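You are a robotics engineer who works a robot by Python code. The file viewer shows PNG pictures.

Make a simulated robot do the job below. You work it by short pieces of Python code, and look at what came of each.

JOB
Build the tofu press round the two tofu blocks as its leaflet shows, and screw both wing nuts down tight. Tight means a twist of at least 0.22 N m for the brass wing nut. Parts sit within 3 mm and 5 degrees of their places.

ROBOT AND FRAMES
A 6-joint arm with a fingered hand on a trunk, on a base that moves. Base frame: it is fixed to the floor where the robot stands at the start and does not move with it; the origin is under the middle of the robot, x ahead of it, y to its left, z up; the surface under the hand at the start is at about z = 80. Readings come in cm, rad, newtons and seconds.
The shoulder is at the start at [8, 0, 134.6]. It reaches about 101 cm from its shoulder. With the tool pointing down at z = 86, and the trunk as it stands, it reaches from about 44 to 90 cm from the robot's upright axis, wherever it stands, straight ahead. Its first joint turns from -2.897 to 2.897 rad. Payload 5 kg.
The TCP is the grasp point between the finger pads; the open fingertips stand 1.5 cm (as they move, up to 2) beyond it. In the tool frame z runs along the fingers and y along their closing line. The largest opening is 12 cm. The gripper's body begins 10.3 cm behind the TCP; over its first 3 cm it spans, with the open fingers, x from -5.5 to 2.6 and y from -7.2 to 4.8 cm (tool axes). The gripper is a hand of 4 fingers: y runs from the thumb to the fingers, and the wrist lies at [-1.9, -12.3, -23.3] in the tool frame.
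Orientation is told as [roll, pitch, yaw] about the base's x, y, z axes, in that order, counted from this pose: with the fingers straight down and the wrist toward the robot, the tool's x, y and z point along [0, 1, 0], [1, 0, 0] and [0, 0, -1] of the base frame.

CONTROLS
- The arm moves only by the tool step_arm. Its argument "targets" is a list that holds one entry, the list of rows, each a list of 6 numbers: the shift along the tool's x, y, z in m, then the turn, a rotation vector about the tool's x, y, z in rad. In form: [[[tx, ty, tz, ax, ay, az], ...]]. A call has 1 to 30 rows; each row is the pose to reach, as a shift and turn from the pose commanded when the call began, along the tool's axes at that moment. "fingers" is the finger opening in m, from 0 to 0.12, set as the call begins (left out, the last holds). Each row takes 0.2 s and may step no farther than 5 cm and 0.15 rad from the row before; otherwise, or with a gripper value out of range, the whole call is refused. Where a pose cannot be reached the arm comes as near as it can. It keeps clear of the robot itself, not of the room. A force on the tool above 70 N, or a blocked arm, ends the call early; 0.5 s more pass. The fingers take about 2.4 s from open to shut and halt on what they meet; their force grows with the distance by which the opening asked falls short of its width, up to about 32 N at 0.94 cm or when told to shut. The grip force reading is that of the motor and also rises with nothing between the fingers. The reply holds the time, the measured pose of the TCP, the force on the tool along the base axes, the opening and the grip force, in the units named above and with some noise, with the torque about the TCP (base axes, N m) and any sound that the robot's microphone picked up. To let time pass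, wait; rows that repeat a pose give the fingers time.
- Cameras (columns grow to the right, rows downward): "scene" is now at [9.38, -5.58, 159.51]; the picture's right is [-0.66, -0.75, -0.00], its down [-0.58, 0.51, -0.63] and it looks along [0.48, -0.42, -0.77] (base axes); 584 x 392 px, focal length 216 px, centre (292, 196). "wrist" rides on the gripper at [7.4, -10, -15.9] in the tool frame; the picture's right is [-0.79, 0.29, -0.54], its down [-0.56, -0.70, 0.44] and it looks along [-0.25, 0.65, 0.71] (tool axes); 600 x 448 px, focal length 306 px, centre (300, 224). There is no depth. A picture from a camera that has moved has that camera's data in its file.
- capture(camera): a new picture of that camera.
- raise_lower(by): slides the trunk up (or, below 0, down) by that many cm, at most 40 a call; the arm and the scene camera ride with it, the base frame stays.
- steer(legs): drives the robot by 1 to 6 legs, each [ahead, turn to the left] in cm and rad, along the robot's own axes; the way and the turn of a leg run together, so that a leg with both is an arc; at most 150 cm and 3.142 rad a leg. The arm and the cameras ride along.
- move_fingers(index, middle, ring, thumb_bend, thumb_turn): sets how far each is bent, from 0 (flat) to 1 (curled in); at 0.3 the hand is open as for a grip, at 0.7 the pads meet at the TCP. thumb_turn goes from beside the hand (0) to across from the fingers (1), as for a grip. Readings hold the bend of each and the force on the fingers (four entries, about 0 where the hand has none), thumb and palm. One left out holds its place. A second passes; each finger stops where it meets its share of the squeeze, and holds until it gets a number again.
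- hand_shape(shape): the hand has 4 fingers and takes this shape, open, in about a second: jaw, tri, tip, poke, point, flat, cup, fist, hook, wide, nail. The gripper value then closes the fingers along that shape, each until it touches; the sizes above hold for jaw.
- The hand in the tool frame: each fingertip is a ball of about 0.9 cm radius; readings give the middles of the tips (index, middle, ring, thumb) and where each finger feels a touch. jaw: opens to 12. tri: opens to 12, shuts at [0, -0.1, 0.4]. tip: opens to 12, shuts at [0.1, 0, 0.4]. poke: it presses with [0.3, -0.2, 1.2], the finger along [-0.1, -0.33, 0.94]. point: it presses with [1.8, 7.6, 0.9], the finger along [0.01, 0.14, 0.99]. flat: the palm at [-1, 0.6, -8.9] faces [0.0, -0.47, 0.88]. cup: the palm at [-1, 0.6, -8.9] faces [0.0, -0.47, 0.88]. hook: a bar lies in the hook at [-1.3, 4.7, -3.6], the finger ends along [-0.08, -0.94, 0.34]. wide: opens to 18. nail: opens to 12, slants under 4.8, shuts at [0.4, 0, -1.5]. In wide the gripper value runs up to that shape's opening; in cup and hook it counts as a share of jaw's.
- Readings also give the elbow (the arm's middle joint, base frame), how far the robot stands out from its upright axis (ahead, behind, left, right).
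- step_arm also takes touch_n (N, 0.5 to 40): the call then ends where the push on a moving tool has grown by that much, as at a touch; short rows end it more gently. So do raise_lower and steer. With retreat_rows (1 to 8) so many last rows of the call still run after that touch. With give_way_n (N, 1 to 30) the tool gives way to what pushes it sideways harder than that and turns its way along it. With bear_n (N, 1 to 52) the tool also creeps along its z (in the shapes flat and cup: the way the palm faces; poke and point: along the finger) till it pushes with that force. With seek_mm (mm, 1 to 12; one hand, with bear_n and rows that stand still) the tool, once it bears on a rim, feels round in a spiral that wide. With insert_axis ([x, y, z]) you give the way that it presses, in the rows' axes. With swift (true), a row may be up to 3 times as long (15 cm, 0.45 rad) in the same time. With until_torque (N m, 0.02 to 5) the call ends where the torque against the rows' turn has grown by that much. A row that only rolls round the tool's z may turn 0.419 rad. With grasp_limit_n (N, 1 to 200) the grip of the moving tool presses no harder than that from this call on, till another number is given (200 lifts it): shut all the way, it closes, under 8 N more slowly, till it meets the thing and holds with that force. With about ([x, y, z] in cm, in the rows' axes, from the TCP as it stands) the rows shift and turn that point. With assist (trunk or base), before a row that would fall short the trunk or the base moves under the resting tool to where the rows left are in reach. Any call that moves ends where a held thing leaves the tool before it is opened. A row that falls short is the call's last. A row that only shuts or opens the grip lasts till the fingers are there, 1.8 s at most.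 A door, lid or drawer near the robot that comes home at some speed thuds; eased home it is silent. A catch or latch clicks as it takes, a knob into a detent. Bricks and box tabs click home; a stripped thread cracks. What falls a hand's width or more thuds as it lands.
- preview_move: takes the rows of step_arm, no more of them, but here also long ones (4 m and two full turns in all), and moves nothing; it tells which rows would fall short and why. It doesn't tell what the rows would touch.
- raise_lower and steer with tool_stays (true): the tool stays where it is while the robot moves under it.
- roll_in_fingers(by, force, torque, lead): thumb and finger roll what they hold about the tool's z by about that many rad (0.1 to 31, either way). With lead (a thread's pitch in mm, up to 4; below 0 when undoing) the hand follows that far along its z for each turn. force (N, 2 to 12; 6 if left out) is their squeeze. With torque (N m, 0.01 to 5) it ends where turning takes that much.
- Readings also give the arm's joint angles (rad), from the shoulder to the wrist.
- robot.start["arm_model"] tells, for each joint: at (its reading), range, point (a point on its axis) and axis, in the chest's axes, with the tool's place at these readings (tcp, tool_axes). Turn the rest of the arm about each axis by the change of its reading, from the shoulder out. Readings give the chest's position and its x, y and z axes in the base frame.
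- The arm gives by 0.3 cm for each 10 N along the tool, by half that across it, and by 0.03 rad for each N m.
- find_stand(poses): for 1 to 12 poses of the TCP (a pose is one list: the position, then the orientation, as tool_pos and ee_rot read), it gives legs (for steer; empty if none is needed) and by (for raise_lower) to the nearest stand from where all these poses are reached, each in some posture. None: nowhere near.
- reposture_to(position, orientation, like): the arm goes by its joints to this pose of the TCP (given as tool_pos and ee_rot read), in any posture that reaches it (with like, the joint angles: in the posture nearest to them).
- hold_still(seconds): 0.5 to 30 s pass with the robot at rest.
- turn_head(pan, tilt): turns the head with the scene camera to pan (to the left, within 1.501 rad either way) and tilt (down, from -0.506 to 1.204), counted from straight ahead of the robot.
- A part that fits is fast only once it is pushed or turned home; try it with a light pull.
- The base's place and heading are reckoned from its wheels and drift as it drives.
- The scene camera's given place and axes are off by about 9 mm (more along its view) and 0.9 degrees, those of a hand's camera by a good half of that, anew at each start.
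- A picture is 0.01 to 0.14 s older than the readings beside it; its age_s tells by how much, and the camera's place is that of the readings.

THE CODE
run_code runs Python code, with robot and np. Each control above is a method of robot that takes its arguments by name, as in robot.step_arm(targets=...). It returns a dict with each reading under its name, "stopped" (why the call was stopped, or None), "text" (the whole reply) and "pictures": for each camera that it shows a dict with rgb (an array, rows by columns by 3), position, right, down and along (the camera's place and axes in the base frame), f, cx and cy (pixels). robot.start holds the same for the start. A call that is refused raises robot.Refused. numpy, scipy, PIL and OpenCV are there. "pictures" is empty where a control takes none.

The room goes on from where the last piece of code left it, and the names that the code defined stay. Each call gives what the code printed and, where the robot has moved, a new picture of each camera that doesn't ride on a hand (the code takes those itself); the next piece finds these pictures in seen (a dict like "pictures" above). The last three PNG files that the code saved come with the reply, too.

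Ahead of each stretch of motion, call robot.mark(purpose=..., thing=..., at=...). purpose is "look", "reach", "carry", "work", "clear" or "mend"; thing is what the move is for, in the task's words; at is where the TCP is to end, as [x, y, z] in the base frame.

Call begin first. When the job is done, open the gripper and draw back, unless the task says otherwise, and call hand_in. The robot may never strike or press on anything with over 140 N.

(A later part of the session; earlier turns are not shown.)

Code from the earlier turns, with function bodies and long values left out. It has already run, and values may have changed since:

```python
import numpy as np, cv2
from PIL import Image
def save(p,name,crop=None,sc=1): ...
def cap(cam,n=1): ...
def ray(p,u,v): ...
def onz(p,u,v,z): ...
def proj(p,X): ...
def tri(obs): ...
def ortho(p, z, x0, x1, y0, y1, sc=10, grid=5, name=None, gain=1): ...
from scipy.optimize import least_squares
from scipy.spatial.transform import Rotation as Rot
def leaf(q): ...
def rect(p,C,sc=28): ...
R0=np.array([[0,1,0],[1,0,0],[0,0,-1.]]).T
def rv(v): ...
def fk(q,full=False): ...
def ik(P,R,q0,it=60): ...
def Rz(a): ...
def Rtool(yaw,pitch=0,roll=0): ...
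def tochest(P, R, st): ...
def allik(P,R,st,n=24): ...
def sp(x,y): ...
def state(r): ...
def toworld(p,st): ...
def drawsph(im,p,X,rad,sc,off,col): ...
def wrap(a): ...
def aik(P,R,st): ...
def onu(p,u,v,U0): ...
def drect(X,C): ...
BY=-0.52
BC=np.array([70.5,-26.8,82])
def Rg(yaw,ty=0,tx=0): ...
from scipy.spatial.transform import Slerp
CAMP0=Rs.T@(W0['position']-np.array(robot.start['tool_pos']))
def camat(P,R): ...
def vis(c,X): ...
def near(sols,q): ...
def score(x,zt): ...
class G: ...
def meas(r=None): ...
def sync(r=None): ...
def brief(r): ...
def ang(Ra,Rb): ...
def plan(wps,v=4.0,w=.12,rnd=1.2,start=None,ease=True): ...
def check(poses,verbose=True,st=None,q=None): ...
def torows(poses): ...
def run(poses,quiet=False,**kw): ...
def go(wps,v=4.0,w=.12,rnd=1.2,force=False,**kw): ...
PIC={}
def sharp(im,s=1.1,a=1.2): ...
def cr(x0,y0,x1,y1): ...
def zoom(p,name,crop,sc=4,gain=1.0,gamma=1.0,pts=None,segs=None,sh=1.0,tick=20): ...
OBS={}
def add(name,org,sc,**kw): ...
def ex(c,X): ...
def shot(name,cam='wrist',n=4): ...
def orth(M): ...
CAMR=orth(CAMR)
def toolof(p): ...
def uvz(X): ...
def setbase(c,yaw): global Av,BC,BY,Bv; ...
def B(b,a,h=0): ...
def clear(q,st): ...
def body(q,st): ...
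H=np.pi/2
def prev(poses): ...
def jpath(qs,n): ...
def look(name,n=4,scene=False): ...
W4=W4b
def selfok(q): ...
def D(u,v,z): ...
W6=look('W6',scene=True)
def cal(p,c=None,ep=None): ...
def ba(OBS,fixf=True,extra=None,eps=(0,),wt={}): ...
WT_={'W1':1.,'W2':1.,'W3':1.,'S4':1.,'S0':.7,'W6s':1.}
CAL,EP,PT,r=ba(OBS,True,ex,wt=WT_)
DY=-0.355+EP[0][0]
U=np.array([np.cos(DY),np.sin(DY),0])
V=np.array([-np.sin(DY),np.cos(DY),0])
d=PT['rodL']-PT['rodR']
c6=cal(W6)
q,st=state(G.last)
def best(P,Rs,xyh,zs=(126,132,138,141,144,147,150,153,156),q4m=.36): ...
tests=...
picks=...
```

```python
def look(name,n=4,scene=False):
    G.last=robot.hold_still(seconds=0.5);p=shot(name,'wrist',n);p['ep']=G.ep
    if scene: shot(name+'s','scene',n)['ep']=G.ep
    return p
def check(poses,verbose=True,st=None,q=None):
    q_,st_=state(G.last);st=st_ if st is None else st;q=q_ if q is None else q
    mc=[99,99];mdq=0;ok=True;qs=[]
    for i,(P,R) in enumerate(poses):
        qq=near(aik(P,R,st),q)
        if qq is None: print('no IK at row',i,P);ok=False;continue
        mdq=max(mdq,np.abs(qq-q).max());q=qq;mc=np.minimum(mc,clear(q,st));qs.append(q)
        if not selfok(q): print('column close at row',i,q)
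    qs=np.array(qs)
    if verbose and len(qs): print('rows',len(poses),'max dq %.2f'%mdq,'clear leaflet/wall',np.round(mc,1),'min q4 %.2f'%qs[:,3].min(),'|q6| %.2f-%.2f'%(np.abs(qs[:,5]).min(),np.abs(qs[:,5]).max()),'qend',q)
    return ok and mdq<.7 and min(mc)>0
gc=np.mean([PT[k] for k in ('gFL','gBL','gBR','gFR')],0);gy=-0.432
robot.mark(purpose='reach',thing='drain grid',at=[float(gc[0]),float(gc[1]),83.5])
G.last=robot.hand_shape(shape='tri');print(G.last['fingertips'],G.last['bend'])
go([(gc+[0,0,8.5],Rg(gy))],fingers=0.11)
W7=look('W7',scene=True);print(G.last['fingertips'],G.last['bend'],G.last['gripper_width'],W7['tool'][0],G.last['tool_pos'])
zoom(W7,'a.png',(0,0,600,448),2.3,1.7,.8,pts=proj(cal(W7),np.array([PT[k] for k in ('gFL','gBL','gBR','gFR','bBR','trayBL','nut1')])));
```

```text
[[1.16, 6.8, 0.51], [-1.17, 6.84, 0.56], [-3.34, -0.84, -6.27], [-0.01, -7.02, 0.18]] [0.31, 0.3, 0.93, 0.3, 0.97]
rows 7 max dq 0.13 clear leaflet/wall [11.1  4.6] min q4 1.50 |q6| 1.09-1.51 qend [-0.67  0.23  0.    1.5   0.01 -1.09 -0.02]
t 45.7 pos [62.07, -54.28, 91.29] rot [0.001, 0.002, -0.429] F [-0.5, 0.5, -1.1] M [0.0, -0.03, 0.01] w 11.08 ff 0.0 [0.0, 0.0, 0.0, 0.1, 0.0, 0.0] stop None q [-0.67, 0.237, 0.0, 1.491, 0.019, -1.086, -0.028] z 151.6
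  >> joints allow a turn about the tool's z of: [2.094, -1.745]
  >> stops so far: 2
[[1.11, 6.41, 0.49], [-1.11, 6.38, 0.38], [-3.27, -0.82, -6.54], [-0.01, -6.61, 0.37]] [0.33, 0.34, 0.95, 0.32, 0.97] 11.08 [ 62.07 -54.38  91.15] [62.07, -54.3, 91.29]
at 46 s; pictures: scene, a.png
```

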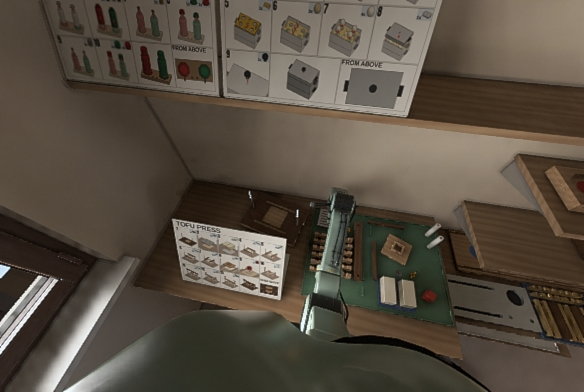

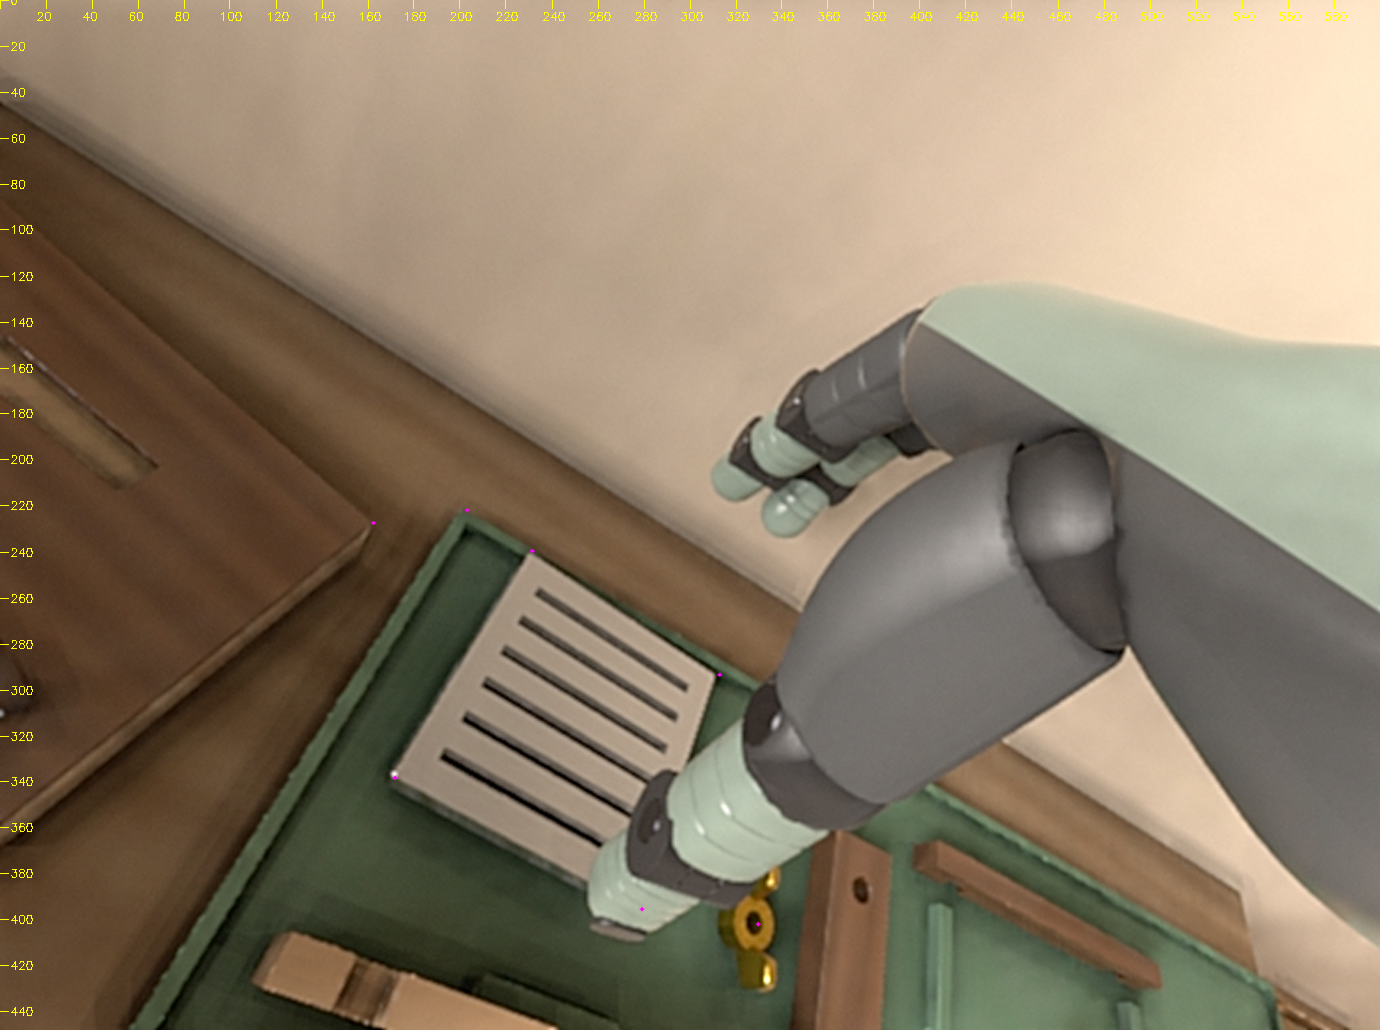

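```python
from scipy.ndimage import map_coordinates
# part = (R,t,boxes[n,2,3]) ; boxes in local axes
def box(sx,sy,z0,z1,cx=0,cy=0): return [[cx-sx/2,cy-sy/2,z0],[cx+sx/2,cy+sy/2,z1]]
def inside(bx,X): return ((X[:,None,:]>bx[None,:,0])&(X[:,None,:]<bx[None,:,1])).all(2).any(1)
def samples(part,step=.3,m=.15,convex_only=False):
    bx=np.array(part[2],float);I=[];F=[];A=[]
    for i,b in enumerate(bx):
        for ax in range(3):
            L=b[1,ax]-b[0,ax]
            if L<2*m+.02: continue
            t=np.linspace(m/L,1-m/L,max(2,int(L/step)));o=[k for k in range(3) if k!=ax]
            for c1 in (0,1):
                for c2 in (0,1):
                    f=np.zeros((len(t),3));f[:,ax]=t;f[:,o[0]]=c1;f[:,o[1]]=c2
                    X=b[0]+f*(b[1]-b[0]);cnt=0
                    for s1 in (-1,1):
                        for s2 in (-1,1):
                            e=np.zeros(3);e[o[0]]=s1*.01;e[o[1]]=s2*.01;cnt=cnt+inside(bx,X+e).astype(int)
                    k=(cnt==1)|((cnt==3)&(not convex_only));I+=[i]*k.sum();F.append(f[k]);A+=[ax]*k.sum()
    return np.array(I),np.vstack(F),np.array(A)
def spos(part,I,F):
    bx=np.array(part[2],float);return (bx[I,0]+F*(bx[I,1]-bx[I,0]))@part[0].T+part[1]
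def occluded(X,o,parts,eps=.03):
    occ=np.zeros(len(X),bool)
    for R,t,bx in parts:
        bx=np.array(bx,float);Xl=(X-t)@R;d=(o-t)@R-Xl;L=np.linalg.norm(d,axis=1,keepdims=True);d=d/L;d[np.abs(d)<1e-9]=1e-9
        t0=(bx[None,:,0]+.004-Xl[:,None])/d[:,None];t1=(bx[None,:,1]-.004-Xl[:,None])/d[:,None]
        lo=np.minimum(t0,t1).max(2);hi=np.maximum(t0,t1).min(2)
        occ|=((hi>np.maximum(lo,0)+eps*.3)&(lo<L)).any(1)
    return occ
def polymask(*polys):
    m=np.zeros((448,600),np.uint8)
    for p in polys: cv2.fillPoly(m,[np.array(p,np.int32)],1)
    return m>0
MOPEN=polymask([(248,385),(268,345),(318,292),(335,255),(305,208),(400,128),(425,116),(600,140),(600,420),(490,295),(385,358),(325,402),(275,422),(252,415)])
def gimg(p):
    p=p.get('raw',p)
    if 'lg' not in p: p['lg']=(60*np.log(p['rgbf']+12)).astype(np.float32)
    return p['lg']
def findedge(p,uv,n,w,minm=1.5):
    im=gimg(p);s=np.arange(-w-1,w+1.01,.25);t=np.c_[-n[:,1],n[:,0]]
    pts=uv[:,None,None,:]+s[None,:,None,None]*n[:,None,None,:]+np.array([-1.2,0,1.2])[None,None,:,None]*t[:,None,None,:]-.5
    raw=p.get('raw',p)['rgbf'];mp=pts.reshape(len(uv),-1,2).astype(np.float32)
    pr=cv2.remap(raw,mp[...,0],mp[...,1],cv2.INTER_CUBIC,borderMode=cv2.BORDER_REPLICATE).reshape(len(uv),len(s),3,3).mean(2)
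    g=np.linalg.norm(pr[:,4:]-pr[:,:-4],axis=2);sm=s[2:-2]
    pk=(g[:,1:-1]>=g[:,:-2])&(g[:,1:-1]>g[:,2:]);sc=np.where(pk,np.sqrt(g[:,1:-1])*np.exp(-.5*(sm[1:-1]/(w*.7))**2),0)
    j=sc.argmax(1)+1;i=np.arange(len(uv));a,b,c=g[i,j-1],g[i,j],g[i,j+1]
    off=sm[j]+.25*.5*(a-c)/np.minimum(a-2*b+c,-1e-6)
    return off,np.where((sc.max(1)>0)&(b>minm)&(np.abs(off)<=w),b,0)
def fit(model,x0,free,views,masks={},ws=(5,3,2,1.5),occl=lambda v:[],sig={},sel=None,calfree=False,step=.3,verbose=True,wt={},convex_only=False,minm=2.):
    # model(x,view)->list of parts ; x dict
    x=dict(x0);c=dict(CAL);out={}
    for w in ws:
        ms=[]
        for v in views:
            cam=cal(PIC[v],c);parts=model(x,v)
            for k,pt in enumerate(parts):
                I,F,A=samples(pt,step,convex_only=convex_only);X=spos(pt,I,F);uv=proj(cam,X);T=pt[0].T[A]
                d=proj(cam,X+.05*T)-uv;L=np.linalg.norm(d,axis=1);n=np.c_[-d[:,1],d[:,0]]/np.maximum(L,1e-9)[:,None]
                Wd,Hd=2*cam['cx'],2*cam['cy']
                ok=(uv[:,0]>3)&(uv[:,0]<Wd-4)&(uv[:,1]>3)&(uv[:,1]<Hd-4)&((X-cam['position'])@cam['along']>3)&~occluded(X,cam['position'],parts+occl(v))
                m=masks.get(v,MOPEN if cam['cx']==300 else None)
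                if m is not None: ii=np.clip(uv.astype(int),0,[599,447]);ok&=~m[ii[:,1],ii[:,0]]
                if sel: ok&=sel(v,k,(X-pt[1])@pt[0],A)
                if ok.sum()==0: continue
                I,F,uv,n=I[ok],F[ok],uv[ok],n[ok];off,mag=findedge(PIC[v],uv,n,w,minm);g=mag>0
                if g.sum(): ms.append((v,k,I[g],F[g],uv[g]+n[g]*off[g,None],n[g],np.minimum(mag[g]/12,1)**.5*wt.get(v,1)))
        def un(z):
            y=dict(x);y.update(zip(free,z[:len(free)]));cc=dict(c)
            if calfree: cc['w']=np.r_[z[len(free):],c['w'][6:]]
            return y,cc
        def res(z,raw=False):
            y,cc=un(z);pm={v:model(y,v) for v in views};cm={v:cal(PIC[v],cc) for v in views}
            o=[((proj(cm[v],spos(pm[v][k],I,F))-p)*n).sum(1)*(1 if raw else wgt) for v,k,I,F,p,n,wgt in ms]
            if raw: return o
            o.append(np.array([(y[k]-x0[k])/sig[k] for k in free if k in sig]))
            if calfree: o.append((cc['w'][:6]-CAL['w'][:6])/np.array([.3,.3,.3,.006,.006,.006]))
            return np.concatenate(o)
        r=least_squares(res,np.r_[[x[k] for k in free],c['w'][:6] if calfree else []],loss='cauchy' if w<4 else 'soft_l1',f_scale=max(.35,w/5),x_scale='jac',max_nfev=30)
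        rr=res(r.x,True);x,c=un(r.x)
    if verbose:
        sd=np.sqrt(np.diag(np.linalg.pinv(r.jac.T@r.jac)))*.5
        print(' '.join('%s=%.3f(%.3f)'%(k,x[k],s) for k,s in zip(free,sd)))
        if calfree: print('cal',np.round(c['w'],4).tolist(),np.round(sd[len(free):],4).tolist())
        print({v:(sum(len(e) for e,m in zip(rr,ms) if m[0]==v),round(float(np.median(np.abs(np.concatenate([e for e,m in zip(rr,ms) if m[0]==v]+[[.3]])))),2)) for v in views})
    G.ms=ms;G.c=c
    return x
def show(v,parts,name,crop=None,sc=None,gain=1.6,occ=[],extra=[],c=None,gamma=.8):
    cam=cal(PIC[v],c);P=[]
    for pt in parts:
        I,F,A=samples(pt,.12,.02);X=spos(pt,I,F);P.append(proj(cam,X[~occluded(X,cam['position'],list(parts)+list(occ))]))
    for X in extra: P.append(proj(cam,X))
    P=np.vstack(P);Wd,Hd=int(2*cam['cx']),int(2*cam['cy'])
    if crop is None:
        lo=np.clip(P.min(0)-15,0,[Wd,Hd]).astype(int);hi=np.clip(P.max(0)+15,0,[Wd,Hd]).astype(int);crop=(lo[0],lo[1],hi[0],hi[1])
    sc=sc or min(10,int(min(1400/(crop[2]-crop[0]),1100/(crop[3]-crop[1]))*2)/2)
    im=zoom(PIC[v],None,crop,sc,gain,gamma)
    for a in (P-np.array(crop[:2]))*sc:
        i,j=int(a[1]),int(a[0])
        if 0<=i<im.shape[0]-1 and 0<=j<im.shape[1]-1: im[i:i+2,j:j+2]=(0,255,255)
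    if name: Image.fromarray(im).save(name)
    return im
def pose(x,p=''): return Rz(x[p+'yaw'])@rv([x.get(p+'rx',0),x.get(p+'ry',0),0]),np.array([x[p+'x'],x[p+'y'],x[p+'z']])
def gridboxes(x):
    w,l,t,sw,sp,sl=[x[k] for k in ('gw','gl','gt','sw','sp','sl')]   # slots along local y, top at z=0
    cs=(np.arange(6)-2.5)*sp;ed=np.r_[-w/2,np.c_[cs-sw/2,cs+sw/2].ravel(),w/2].reshape(-1,2)
    return [[[a,-sl/2,-t],[b,sl/2,0]] for a,b in ed]+[[[-w/2,sl/2,-t],[w/2,l/2,0]],[[-w/2,-l/2,-t],[w/2,-sl/2,0]]]
gx=dict(x=gc[0],y=gc[1],z=82.7,yaw=gy,gw=9.6,gl=9.6,gt=1.2,sw=.35,sp=1.37,sl=7.6)
gm=lambda x,v:[(*pose(x),gridboxes(x))]
gsel=lambda v,k,X,A:(X[:,2]>-.01)|(np.abs(X[:,:2]).max(1)>4.5)
M7=polymask([(248,380),(268,340),(318,288),(335,255),(305,208),(400,128),(425,116),(600,140),(600,420),(490,295),(385,358),(325,398),(275,415),(252,410)])
gx=fit(gm,gx,list(gx),['W0','W4','W6','W7'],{'W7':M7},ws=(2,1.5,1.2),sel=gsel)
a=[show(v,gm(gx,v),None,sc=s) for v,s in (('W7',5),('W0',10),('W6',7))]
for n,i in zip('abc',a): Image.fromarray(i).save(n+'.png')
```

```text
x=61.860(0.009) y=-54.250(0.007) z=82.785(0.016) yaw=-0.437(0.001) gw=9.613(0.016) gl=9.652(0.014) gt=1.224(0.024) sw=0.372(0.007) sp=1.395(0.002) sl=7.539(0.035)
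{'W0': (506, 0.35), 'W4': (478, 0.09), 'W6': (479, 0.19), 'W7': (390, 0.52)}
at 46 s; pictures: a.png, b.png, c.png
```

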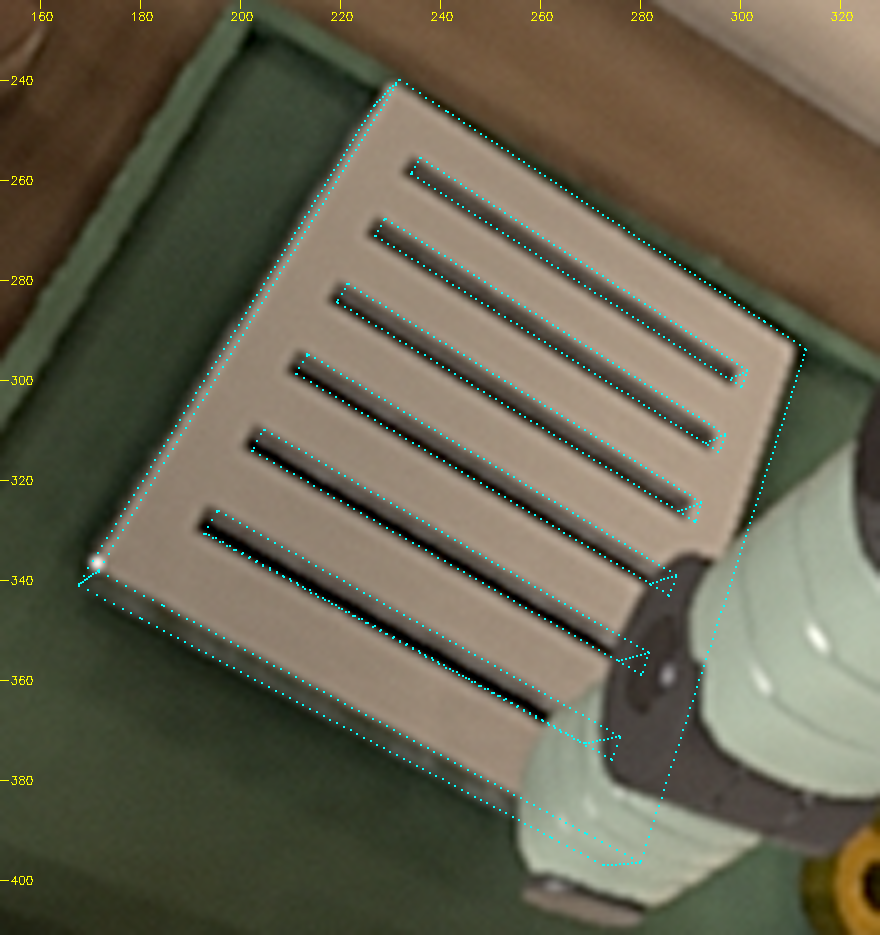

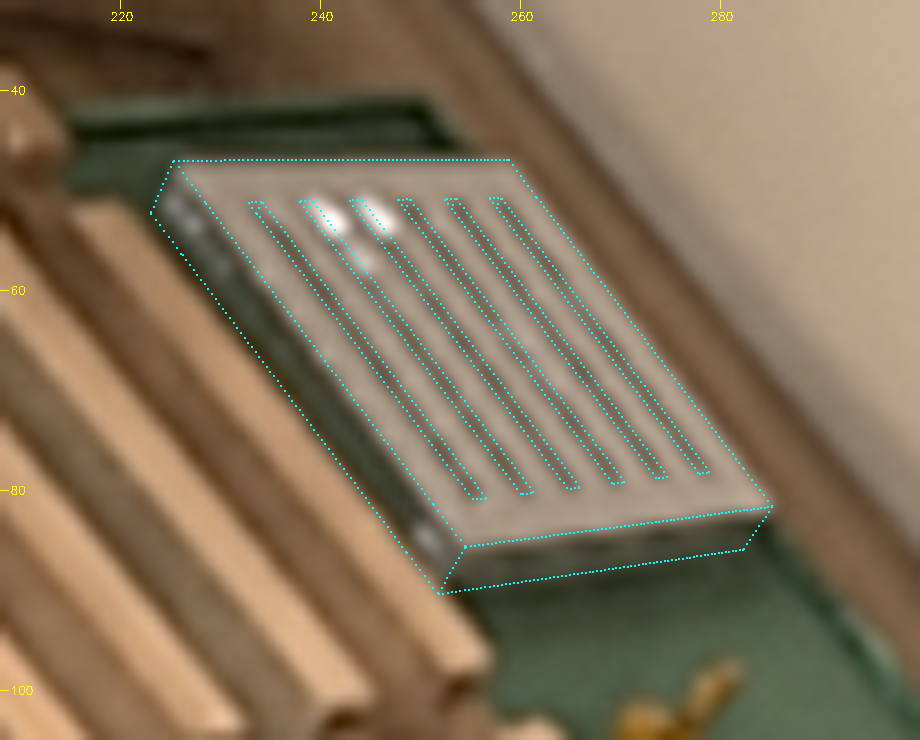

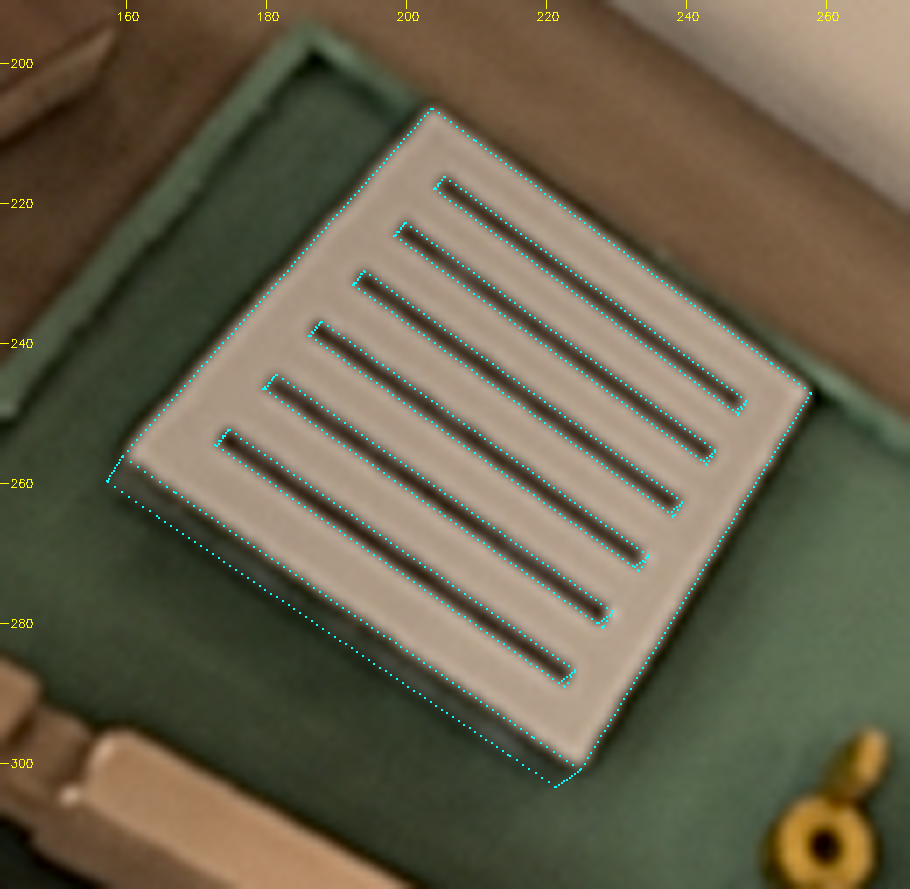

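```python
def trayboxes(x):  # origin: back-left outer corner, x along U, y along V
    a,b,w,f,h=x['ta'],x['tb'],x['tw'],x['tf'],x['th']
    return [[[-a,-b,-h],[0,0,-f]],[[-w,-b,-f],[0,0,0]],[[-a,-b,-f],[-a+w,0,0]],[[-a+w,-w,-f],[-w,0,0]],[[-a+w,-b,-f],[-w,-b+w,0]]]
tx=dict(x=70.2,y=-49.5,z=81.5,yaw=DY,ta=42,tb=59,tw=.55,tf=.6,th=1.)
tm=lambda x,v:[(*pose(x),trayboxes(x))]
tx=fit(tm,tx,list(tx),['W0','W1','W2','W4','W6','W7'],{'W7':M7},ws=(4,2,1.5),occl=lambda v:gm(gx,v),step=.6,wt={'W1':.5,'W2':.5},sig={'tb':1,'tf':.3,'th':.3})
show('W7',tm(tx,0),'a.png',(60,200,380,448),occ=gm(gx,0));show('W0',tm(tx,0),'b.png',(20,30,300,200));
```

```text
x=70.029(0.017) y=-49.739(0.010) z=81.639(0.015) yaw=-0.375(0.000) ta=41.925(0.015) tb=58.087(0.046) tw=0.401(0.008) tf=0.137(0.021) th=1.190(0.027)
{'W0': (538, 0.3), 'W1': (584, 0.46), 'W2': (430, 0.64), 'W4': (346, 0.46), 'W6': (351, 0.48), 'W7': (288, 0.35)}
at 46 s; pictures: a.png, b.png
```

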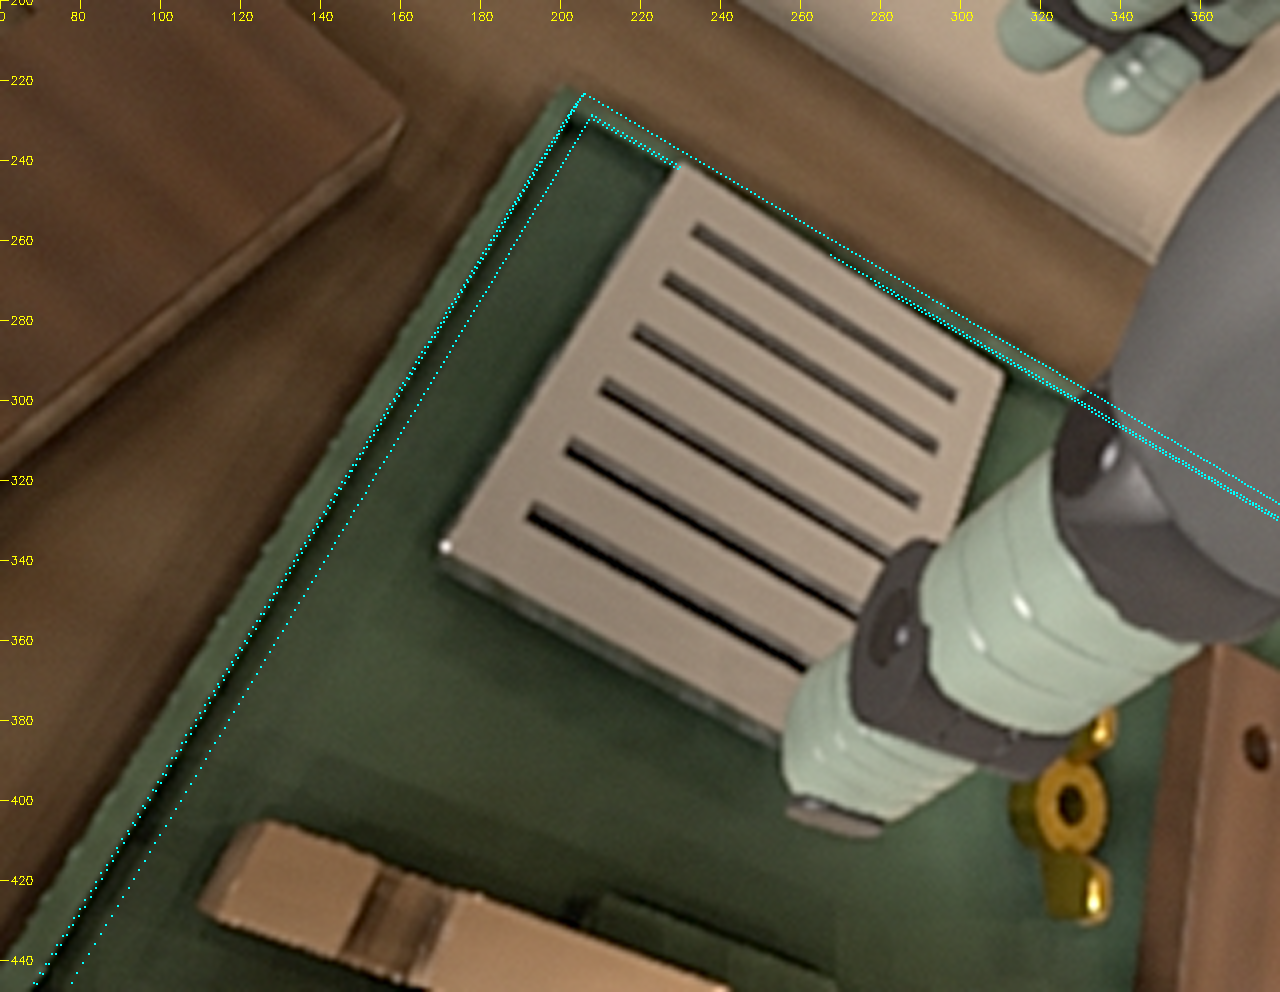

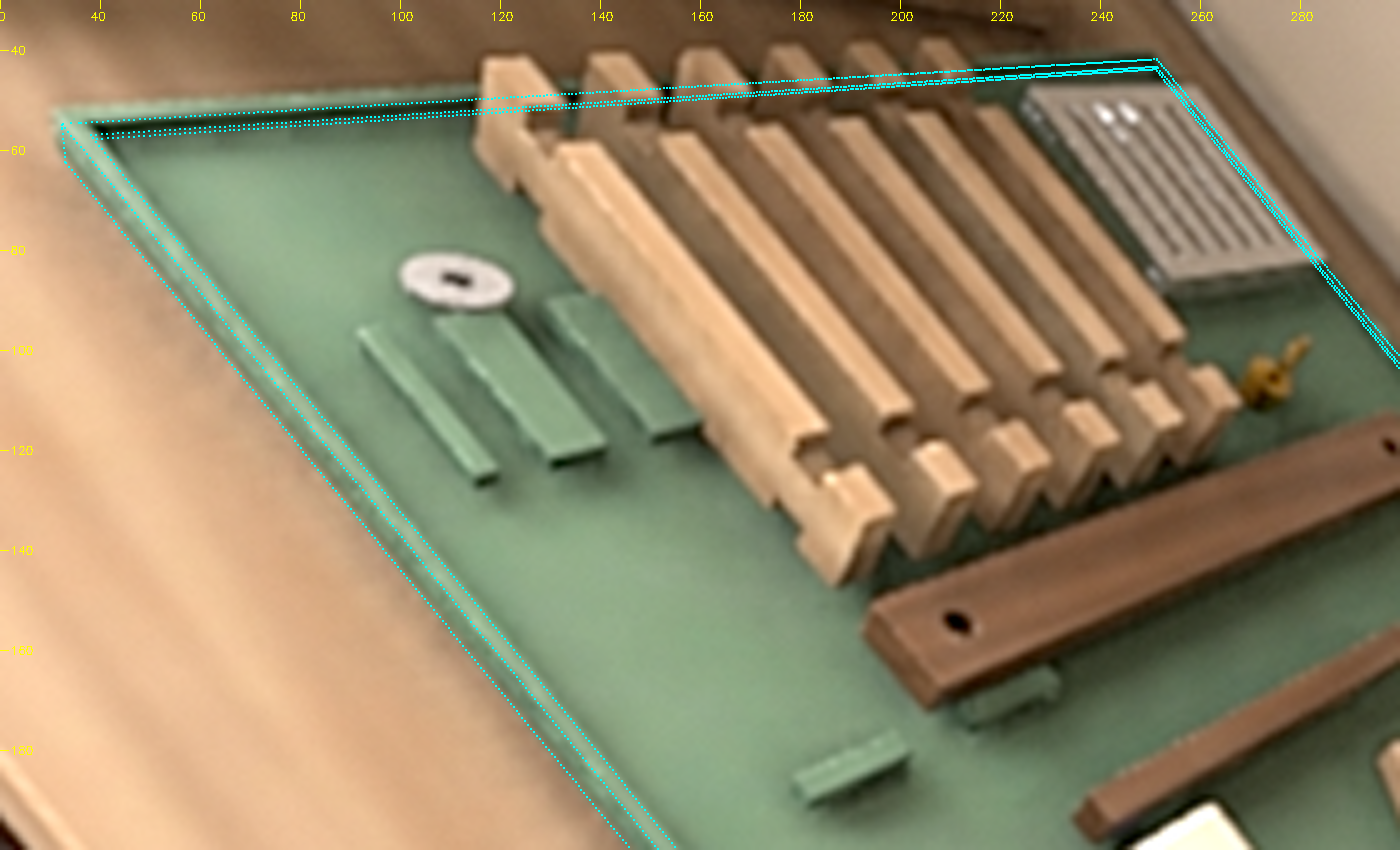

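```python
def look(name,n=4,scene=False,resync=True):
    G.last=robot.hold_still(seconds=0.5);p=shot(name,'wrist',n);p['ep']=G.ep;p['read']=meas();p['r']=G.last
    if scene: shot(name+'s','scene',n)['ep']=G.ep
    if resync: G.P,G.R=p['tool']
    r=G.last;print(name,'cam',p['tool'][0],np.round(Rot.from_matrix(p['tool'][1]@R0.T).as_euler('xyz'),4).tolist(),'read',r['tool_pos'],r['ee_rot'],'w',r['gripper_width'],'tips',r['fingertips'],'ff',r['finger forces'],'meanF',r.get('mean force'),'M',r['moment'])
    return p
W7['read']=meas();G.P,G.R=W7['tool']
def line(P,R=None,step=.3,w=.05,start=None):
    P0,R0_=start or (G.P,G.R);R=R0_ if R is None else R;P=np.array(P,float)
    n=max(1,int(np.ceil(max(np.linalg.norm(P-P0)/step,ang(R0_,R)/w))));sl=Slerp([0,1],Rot.from_matrix([R0_,R]))
    return [(P0+(P-P0)*k/n,sl(k/n).as_matrix()) for k in range(1,n+1)]
g7=fit(gm,gx,['x','y','yaw'],['W7'],{'W7':M7},ws=(2,1.5,1.2),sel=gsel)
Rgr=Rg(g7['yaw']);tg=np.array([g7['x'],g7['y'],0])
run(plan([(tg+[0,0,84.2],Rgr)],v=2.5))
r=run(line(tg+[0,0,82.2],step=.15),touch_n=2.0);print(r['text'])
```

```text
x=61.804(0.006) y=-54.259(0.009) yaw=-0.442(0.002)
{'W7': (389, 0.34)}
t 47.6 pos [61.68, -54.17, 84.08] rot [-0.004, -0.007, -0.444] F [-0.7, -1.0, -0.3] M [0.01, 0.0, -0.03] w 11.08 ff 0.0 [0.0, 0.0, 0.0, 0.1, 0.0, 0.0] stop None q [-0.677, 0.234, 0.0, 1.286, 0.0, -0.867, -0.003] z 151.6
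  >> joints allow a turn about the tool's z of: [1.571, -1.396]
  >> stops so far: 2
t 50.9 pos [61.89, -54.34, 82.45] rot [-0.004, -0.009, -0.442] F [0.8, -0.6, 1.9] M [-0.02, -0.12, 0.01] w 11.1 ff 0.0 [0.6, 1.3, 0.0, 0.0, 0.1, 0.1] stop None q [-0.674, 0.246, 0.0, 1.215, 0.002, -0.805, -0.009] z 151.6
  >> touch: [[1.12, 5.88, 1.05], [-1.1, 6.03, 1.05], -, -]
  >> joints allow a turn about the tool's z of: [1.571, -1.222]
  >> stops so far: 2
t: 50.9
tool_pos: [61.89, -54.34, 82.45]
ee_rot: [-0.004, -0.009, -0.442]
contact_force: [0.8, -0.6, 1.9]
moment: [-0.02, -0.12, 0.01]
gripper_width: 11.1
finger_force: 0.0
shape: tri
bend: [0.33, 0.33, 0.95, 0.32, 0.97]
finger forces: [0.6, 1.3, 0.0, 0.0, 0.1, 0.1]
fingertips: [[1.1, 6.47, 0.53], [-1.11, 6.38, 0.38], [-3.27, -0.82, -6.54], [-0.01, -6.61, 0.37]]
touch: [[1.12, 5.88, 1.05], [-1.1, 6.03, 1.05], -, -]
joint angles: [-0.674, 0.246, 0.0, 1.215, 0.002, -0.805, -0.009]
elbow: [19.47, -36.39, 113.37]
joints allow a turn about the tool's z of: [1.571, -1.222]
trunk travel left (down, up): [-79.6, 4.4]
robot x, y, heading: [4.14, -22.88, -1.125]
stands out: [61.8, 29.6, 45.0, 33.8]
chest position: [3.96, -23.02, 151.6]
chest axes: [[0.432, -0.9019, 0.0], [0.9019, 0.432, -0.0001], [0.0001, 0.0001, 1.0]]
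head pan, tilt: [0.949, 0.951]
stops so far: 2
at 51 s; pictures: scene
```

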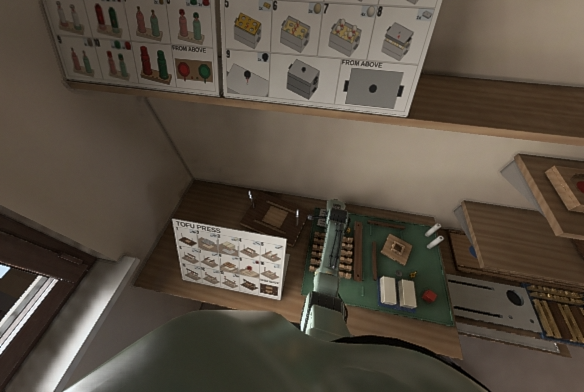

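```python
robot.mark(purpose='reach',thing='drain grid',at=[61.8,-54.3,82.9])
run(line(G.P+[0,0,.68],step=.35),quiet=True)
W8=look('W8')
r=run([(G.P,G.R)]*3,fingers=0.085,grasp_limit_n=14);print(r['fingertips'],r.get('touch'))
W9=look('W9')
show('W8',gm(gx,0),'a.png',(150,150,480,420),4);show('W9',gm(gx,0),'b.png',(150,150,480,420),4);
```

```text
W8 cam [ 61.88 -54.24  82.83] [-0.0028, -0.0032, -0.445] read [61.67, -54.28, 82.97] [-0.004, -0.007, -0.442] w 11.1 tips [[1.2, 6.45, 0.46], [-1.06, 6.34, 0.48], [-3.27, -0.82, -6.54], [-0.01, -6.61, 0.37]] ff [0.0, 0.0, 0.0, 0.0, 0.0, 0.0] meanF [0.3, -0.05, 0.0] M [0.01, -0.02, 0.02]
t 54.0 pos [61.79, -54.27, 83.22] rot [-0.004, -0.009, -0.442] F [-0.1, 1.2, 5.5] M [0.08, 0.09, -0.01] w 9.01 ff 5.2 [1.6, 0.9, 0.1, 0.1, 5.1, 0.0] stop None q [-0.675, 0.241, 0.0, 1.248, 0.0, -0.834, -0.005] z 151.6
  >> mean force: [-0.98, 0.23, 3.07]
  >> touch: [[1.11, 4.72, 1.12], [-1.04, 4.83, 1.06], -, [-0.05, -4.86, 1.0]]
  >> joints allow a turn about the tool's z of: [1.571, -1.222]
  >> stops so far: 2
[[1.12, 5.18, 0.49], [-1.11, 5.31, 0.45], [-3.31, -0.66, -7.33], [-0.04, -5.28, 0.42]] [[1.11, 4.72, 1.12], [-1.04, 4.83, 1.06], None, [-0.05, -4.86, 1.0]]
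W9 cam [ 61.95 -54.24  83.17] [-0.0018, -0.006, -0.4438] read [61.81, -54.27, 83.22] [-0.004, -0.009, -0.442] w 8.8 tips [[1.12, 5.18, 0.49], [-1.11, 5.31, 0.45], [-3.33, -0.63, -7.2], [-0.04, -5.28, 0.42]] ff [2.0, 1.1, 0.0, 0.1, 4.6, 0.0] meanF [0.19, 0.35, 5.71] M [0.08, 0.07, -0.01]
at 55 s; pictures: scene, a.png, b.png
```

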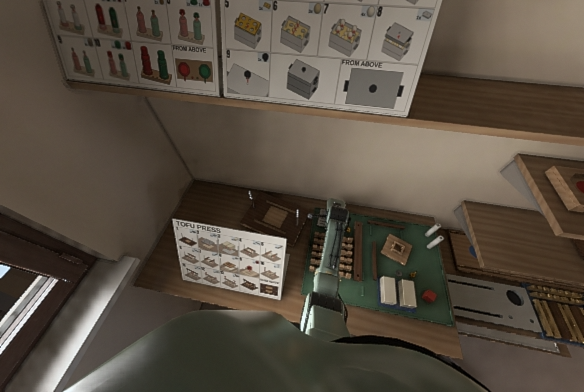

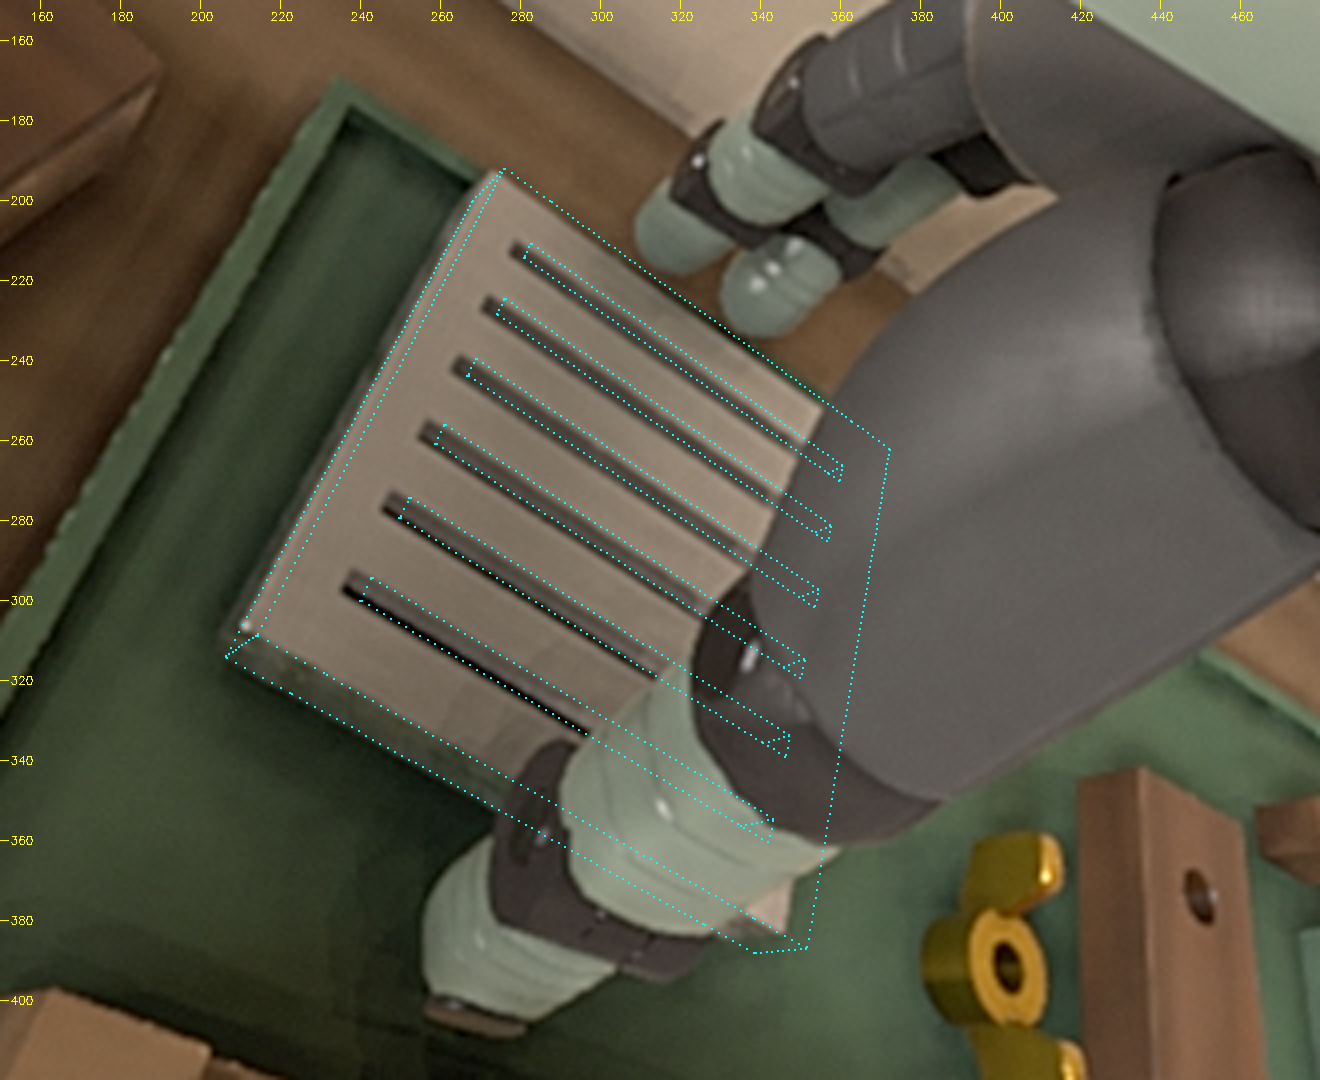

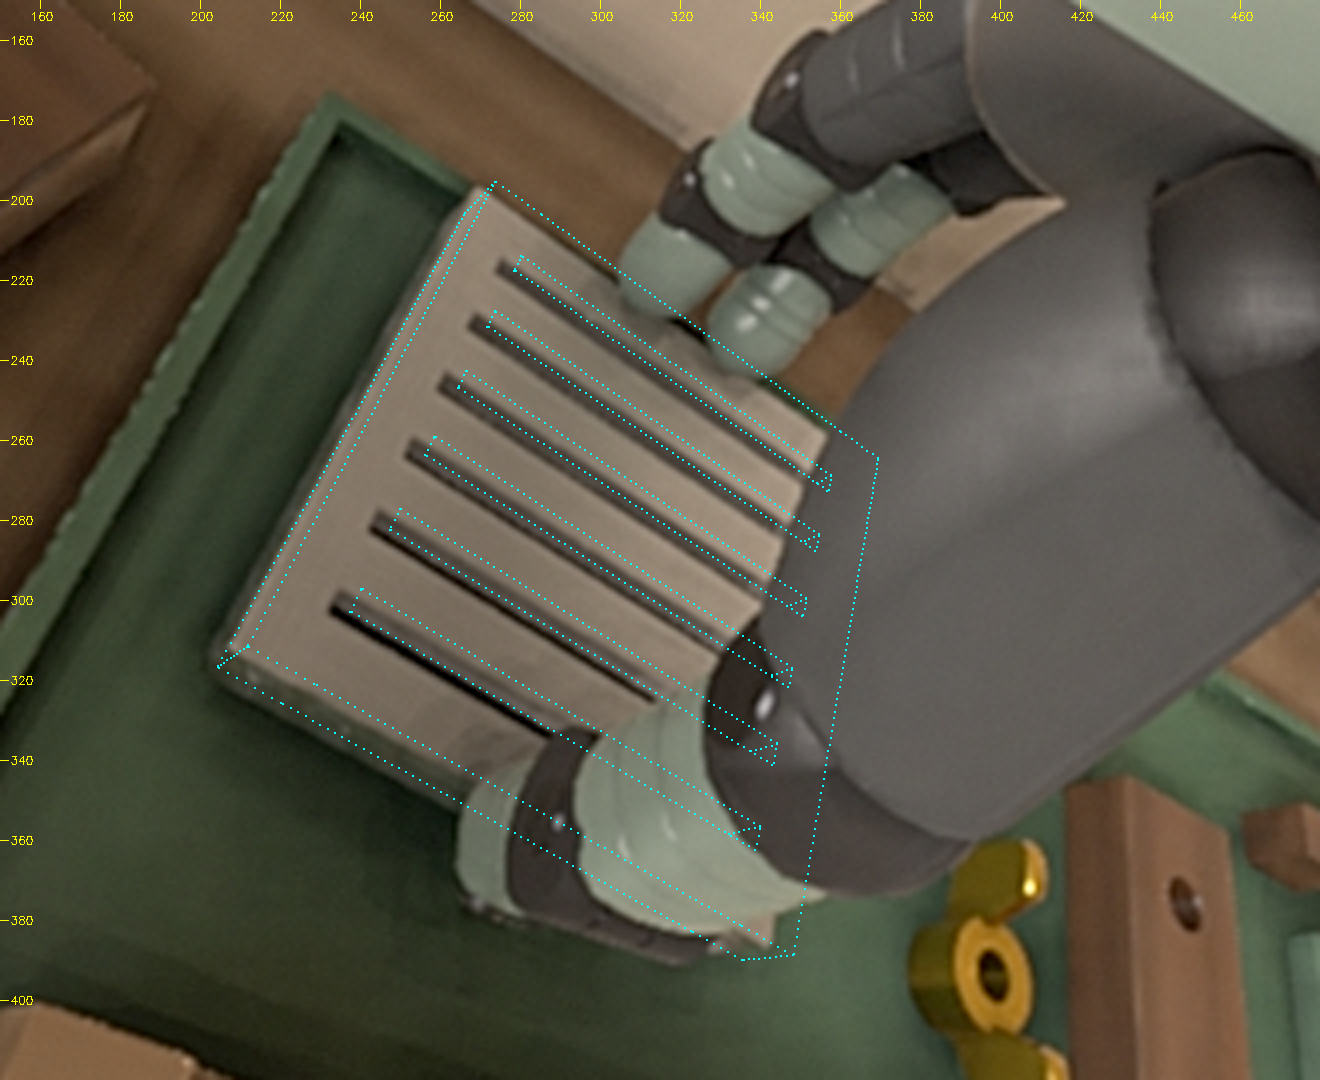

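```python
def camfromread(p):
    P,R=p['read'];q=dict(p);M=R@CAMR;q.update(position=P+R@CAMP0,right=M[:,0],down=M[:,1],along=M[:,2]);q.pop('raw',None);return q
def track(pa,pb,uv,h=9):
    a=cv2.cvtColor(pa['rgbf'],cv2.COLOR_RGB2GRAY);b=cv2.cvtColor(pb['rgbf'],cv2.COLOR_RGB2GRAY)
    t=cv2.getRectSubPix(a,(2*h+1,2*h+1),(uv[0]-.5,uv[1]-.5));W=np.array([[1,0,uv[0]-.5-h-2],[0,1,uv[1]-.5-h+2]],np.float32)
    _,W=cv2.findTransformECC(t,b,W,cv2.MOTION_TRANSLATION,(3,100,1e-5),None,1);return W[:,2]+h+.5
for uv,z in [((234,173),81.6),((402,391),82.5),((450,374),82.9),((186,168),83.2),((200,412),84.5),((240,300),82.7)]:
    ub=track(W8,W9,uv);o=[]
    for f in (lambda p:p,camfromread):
        X=onz(cal(f(W8)),*uv,z);o.append(proj(cal(f(W9)),X)-ub)
    print(uv,ub-uv,'err cam',o[0],'err read',o[1])
```

```text
(234, 173) [-2.44  3.8 ] err cam [ 0.63 -0.28] err read [ 1.1  -0.28]
(402, 391) [-3.66  2.02] err cam [ 0.2  -0.44] err read [1.46 0.5 ]
(450, 374) [-3.61  1.82] err cam [ 0.18 -0.22] err read [1.39 0.45]
(186, 168) [-2.44  4.63] err cam [ 0.84 -0.47] err read [ 1.17 -0.4 ]
(200, 412) [-3.26  3.05] err cam [ 0.5  -1.34] err read [1.4  0.99]
(240, 300) [-3.25  5.05] err cam [ 0.8  -2.33] err read [ 1.58 -1.41]
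at 55 s; pictures: none, as the robot has not moved
```

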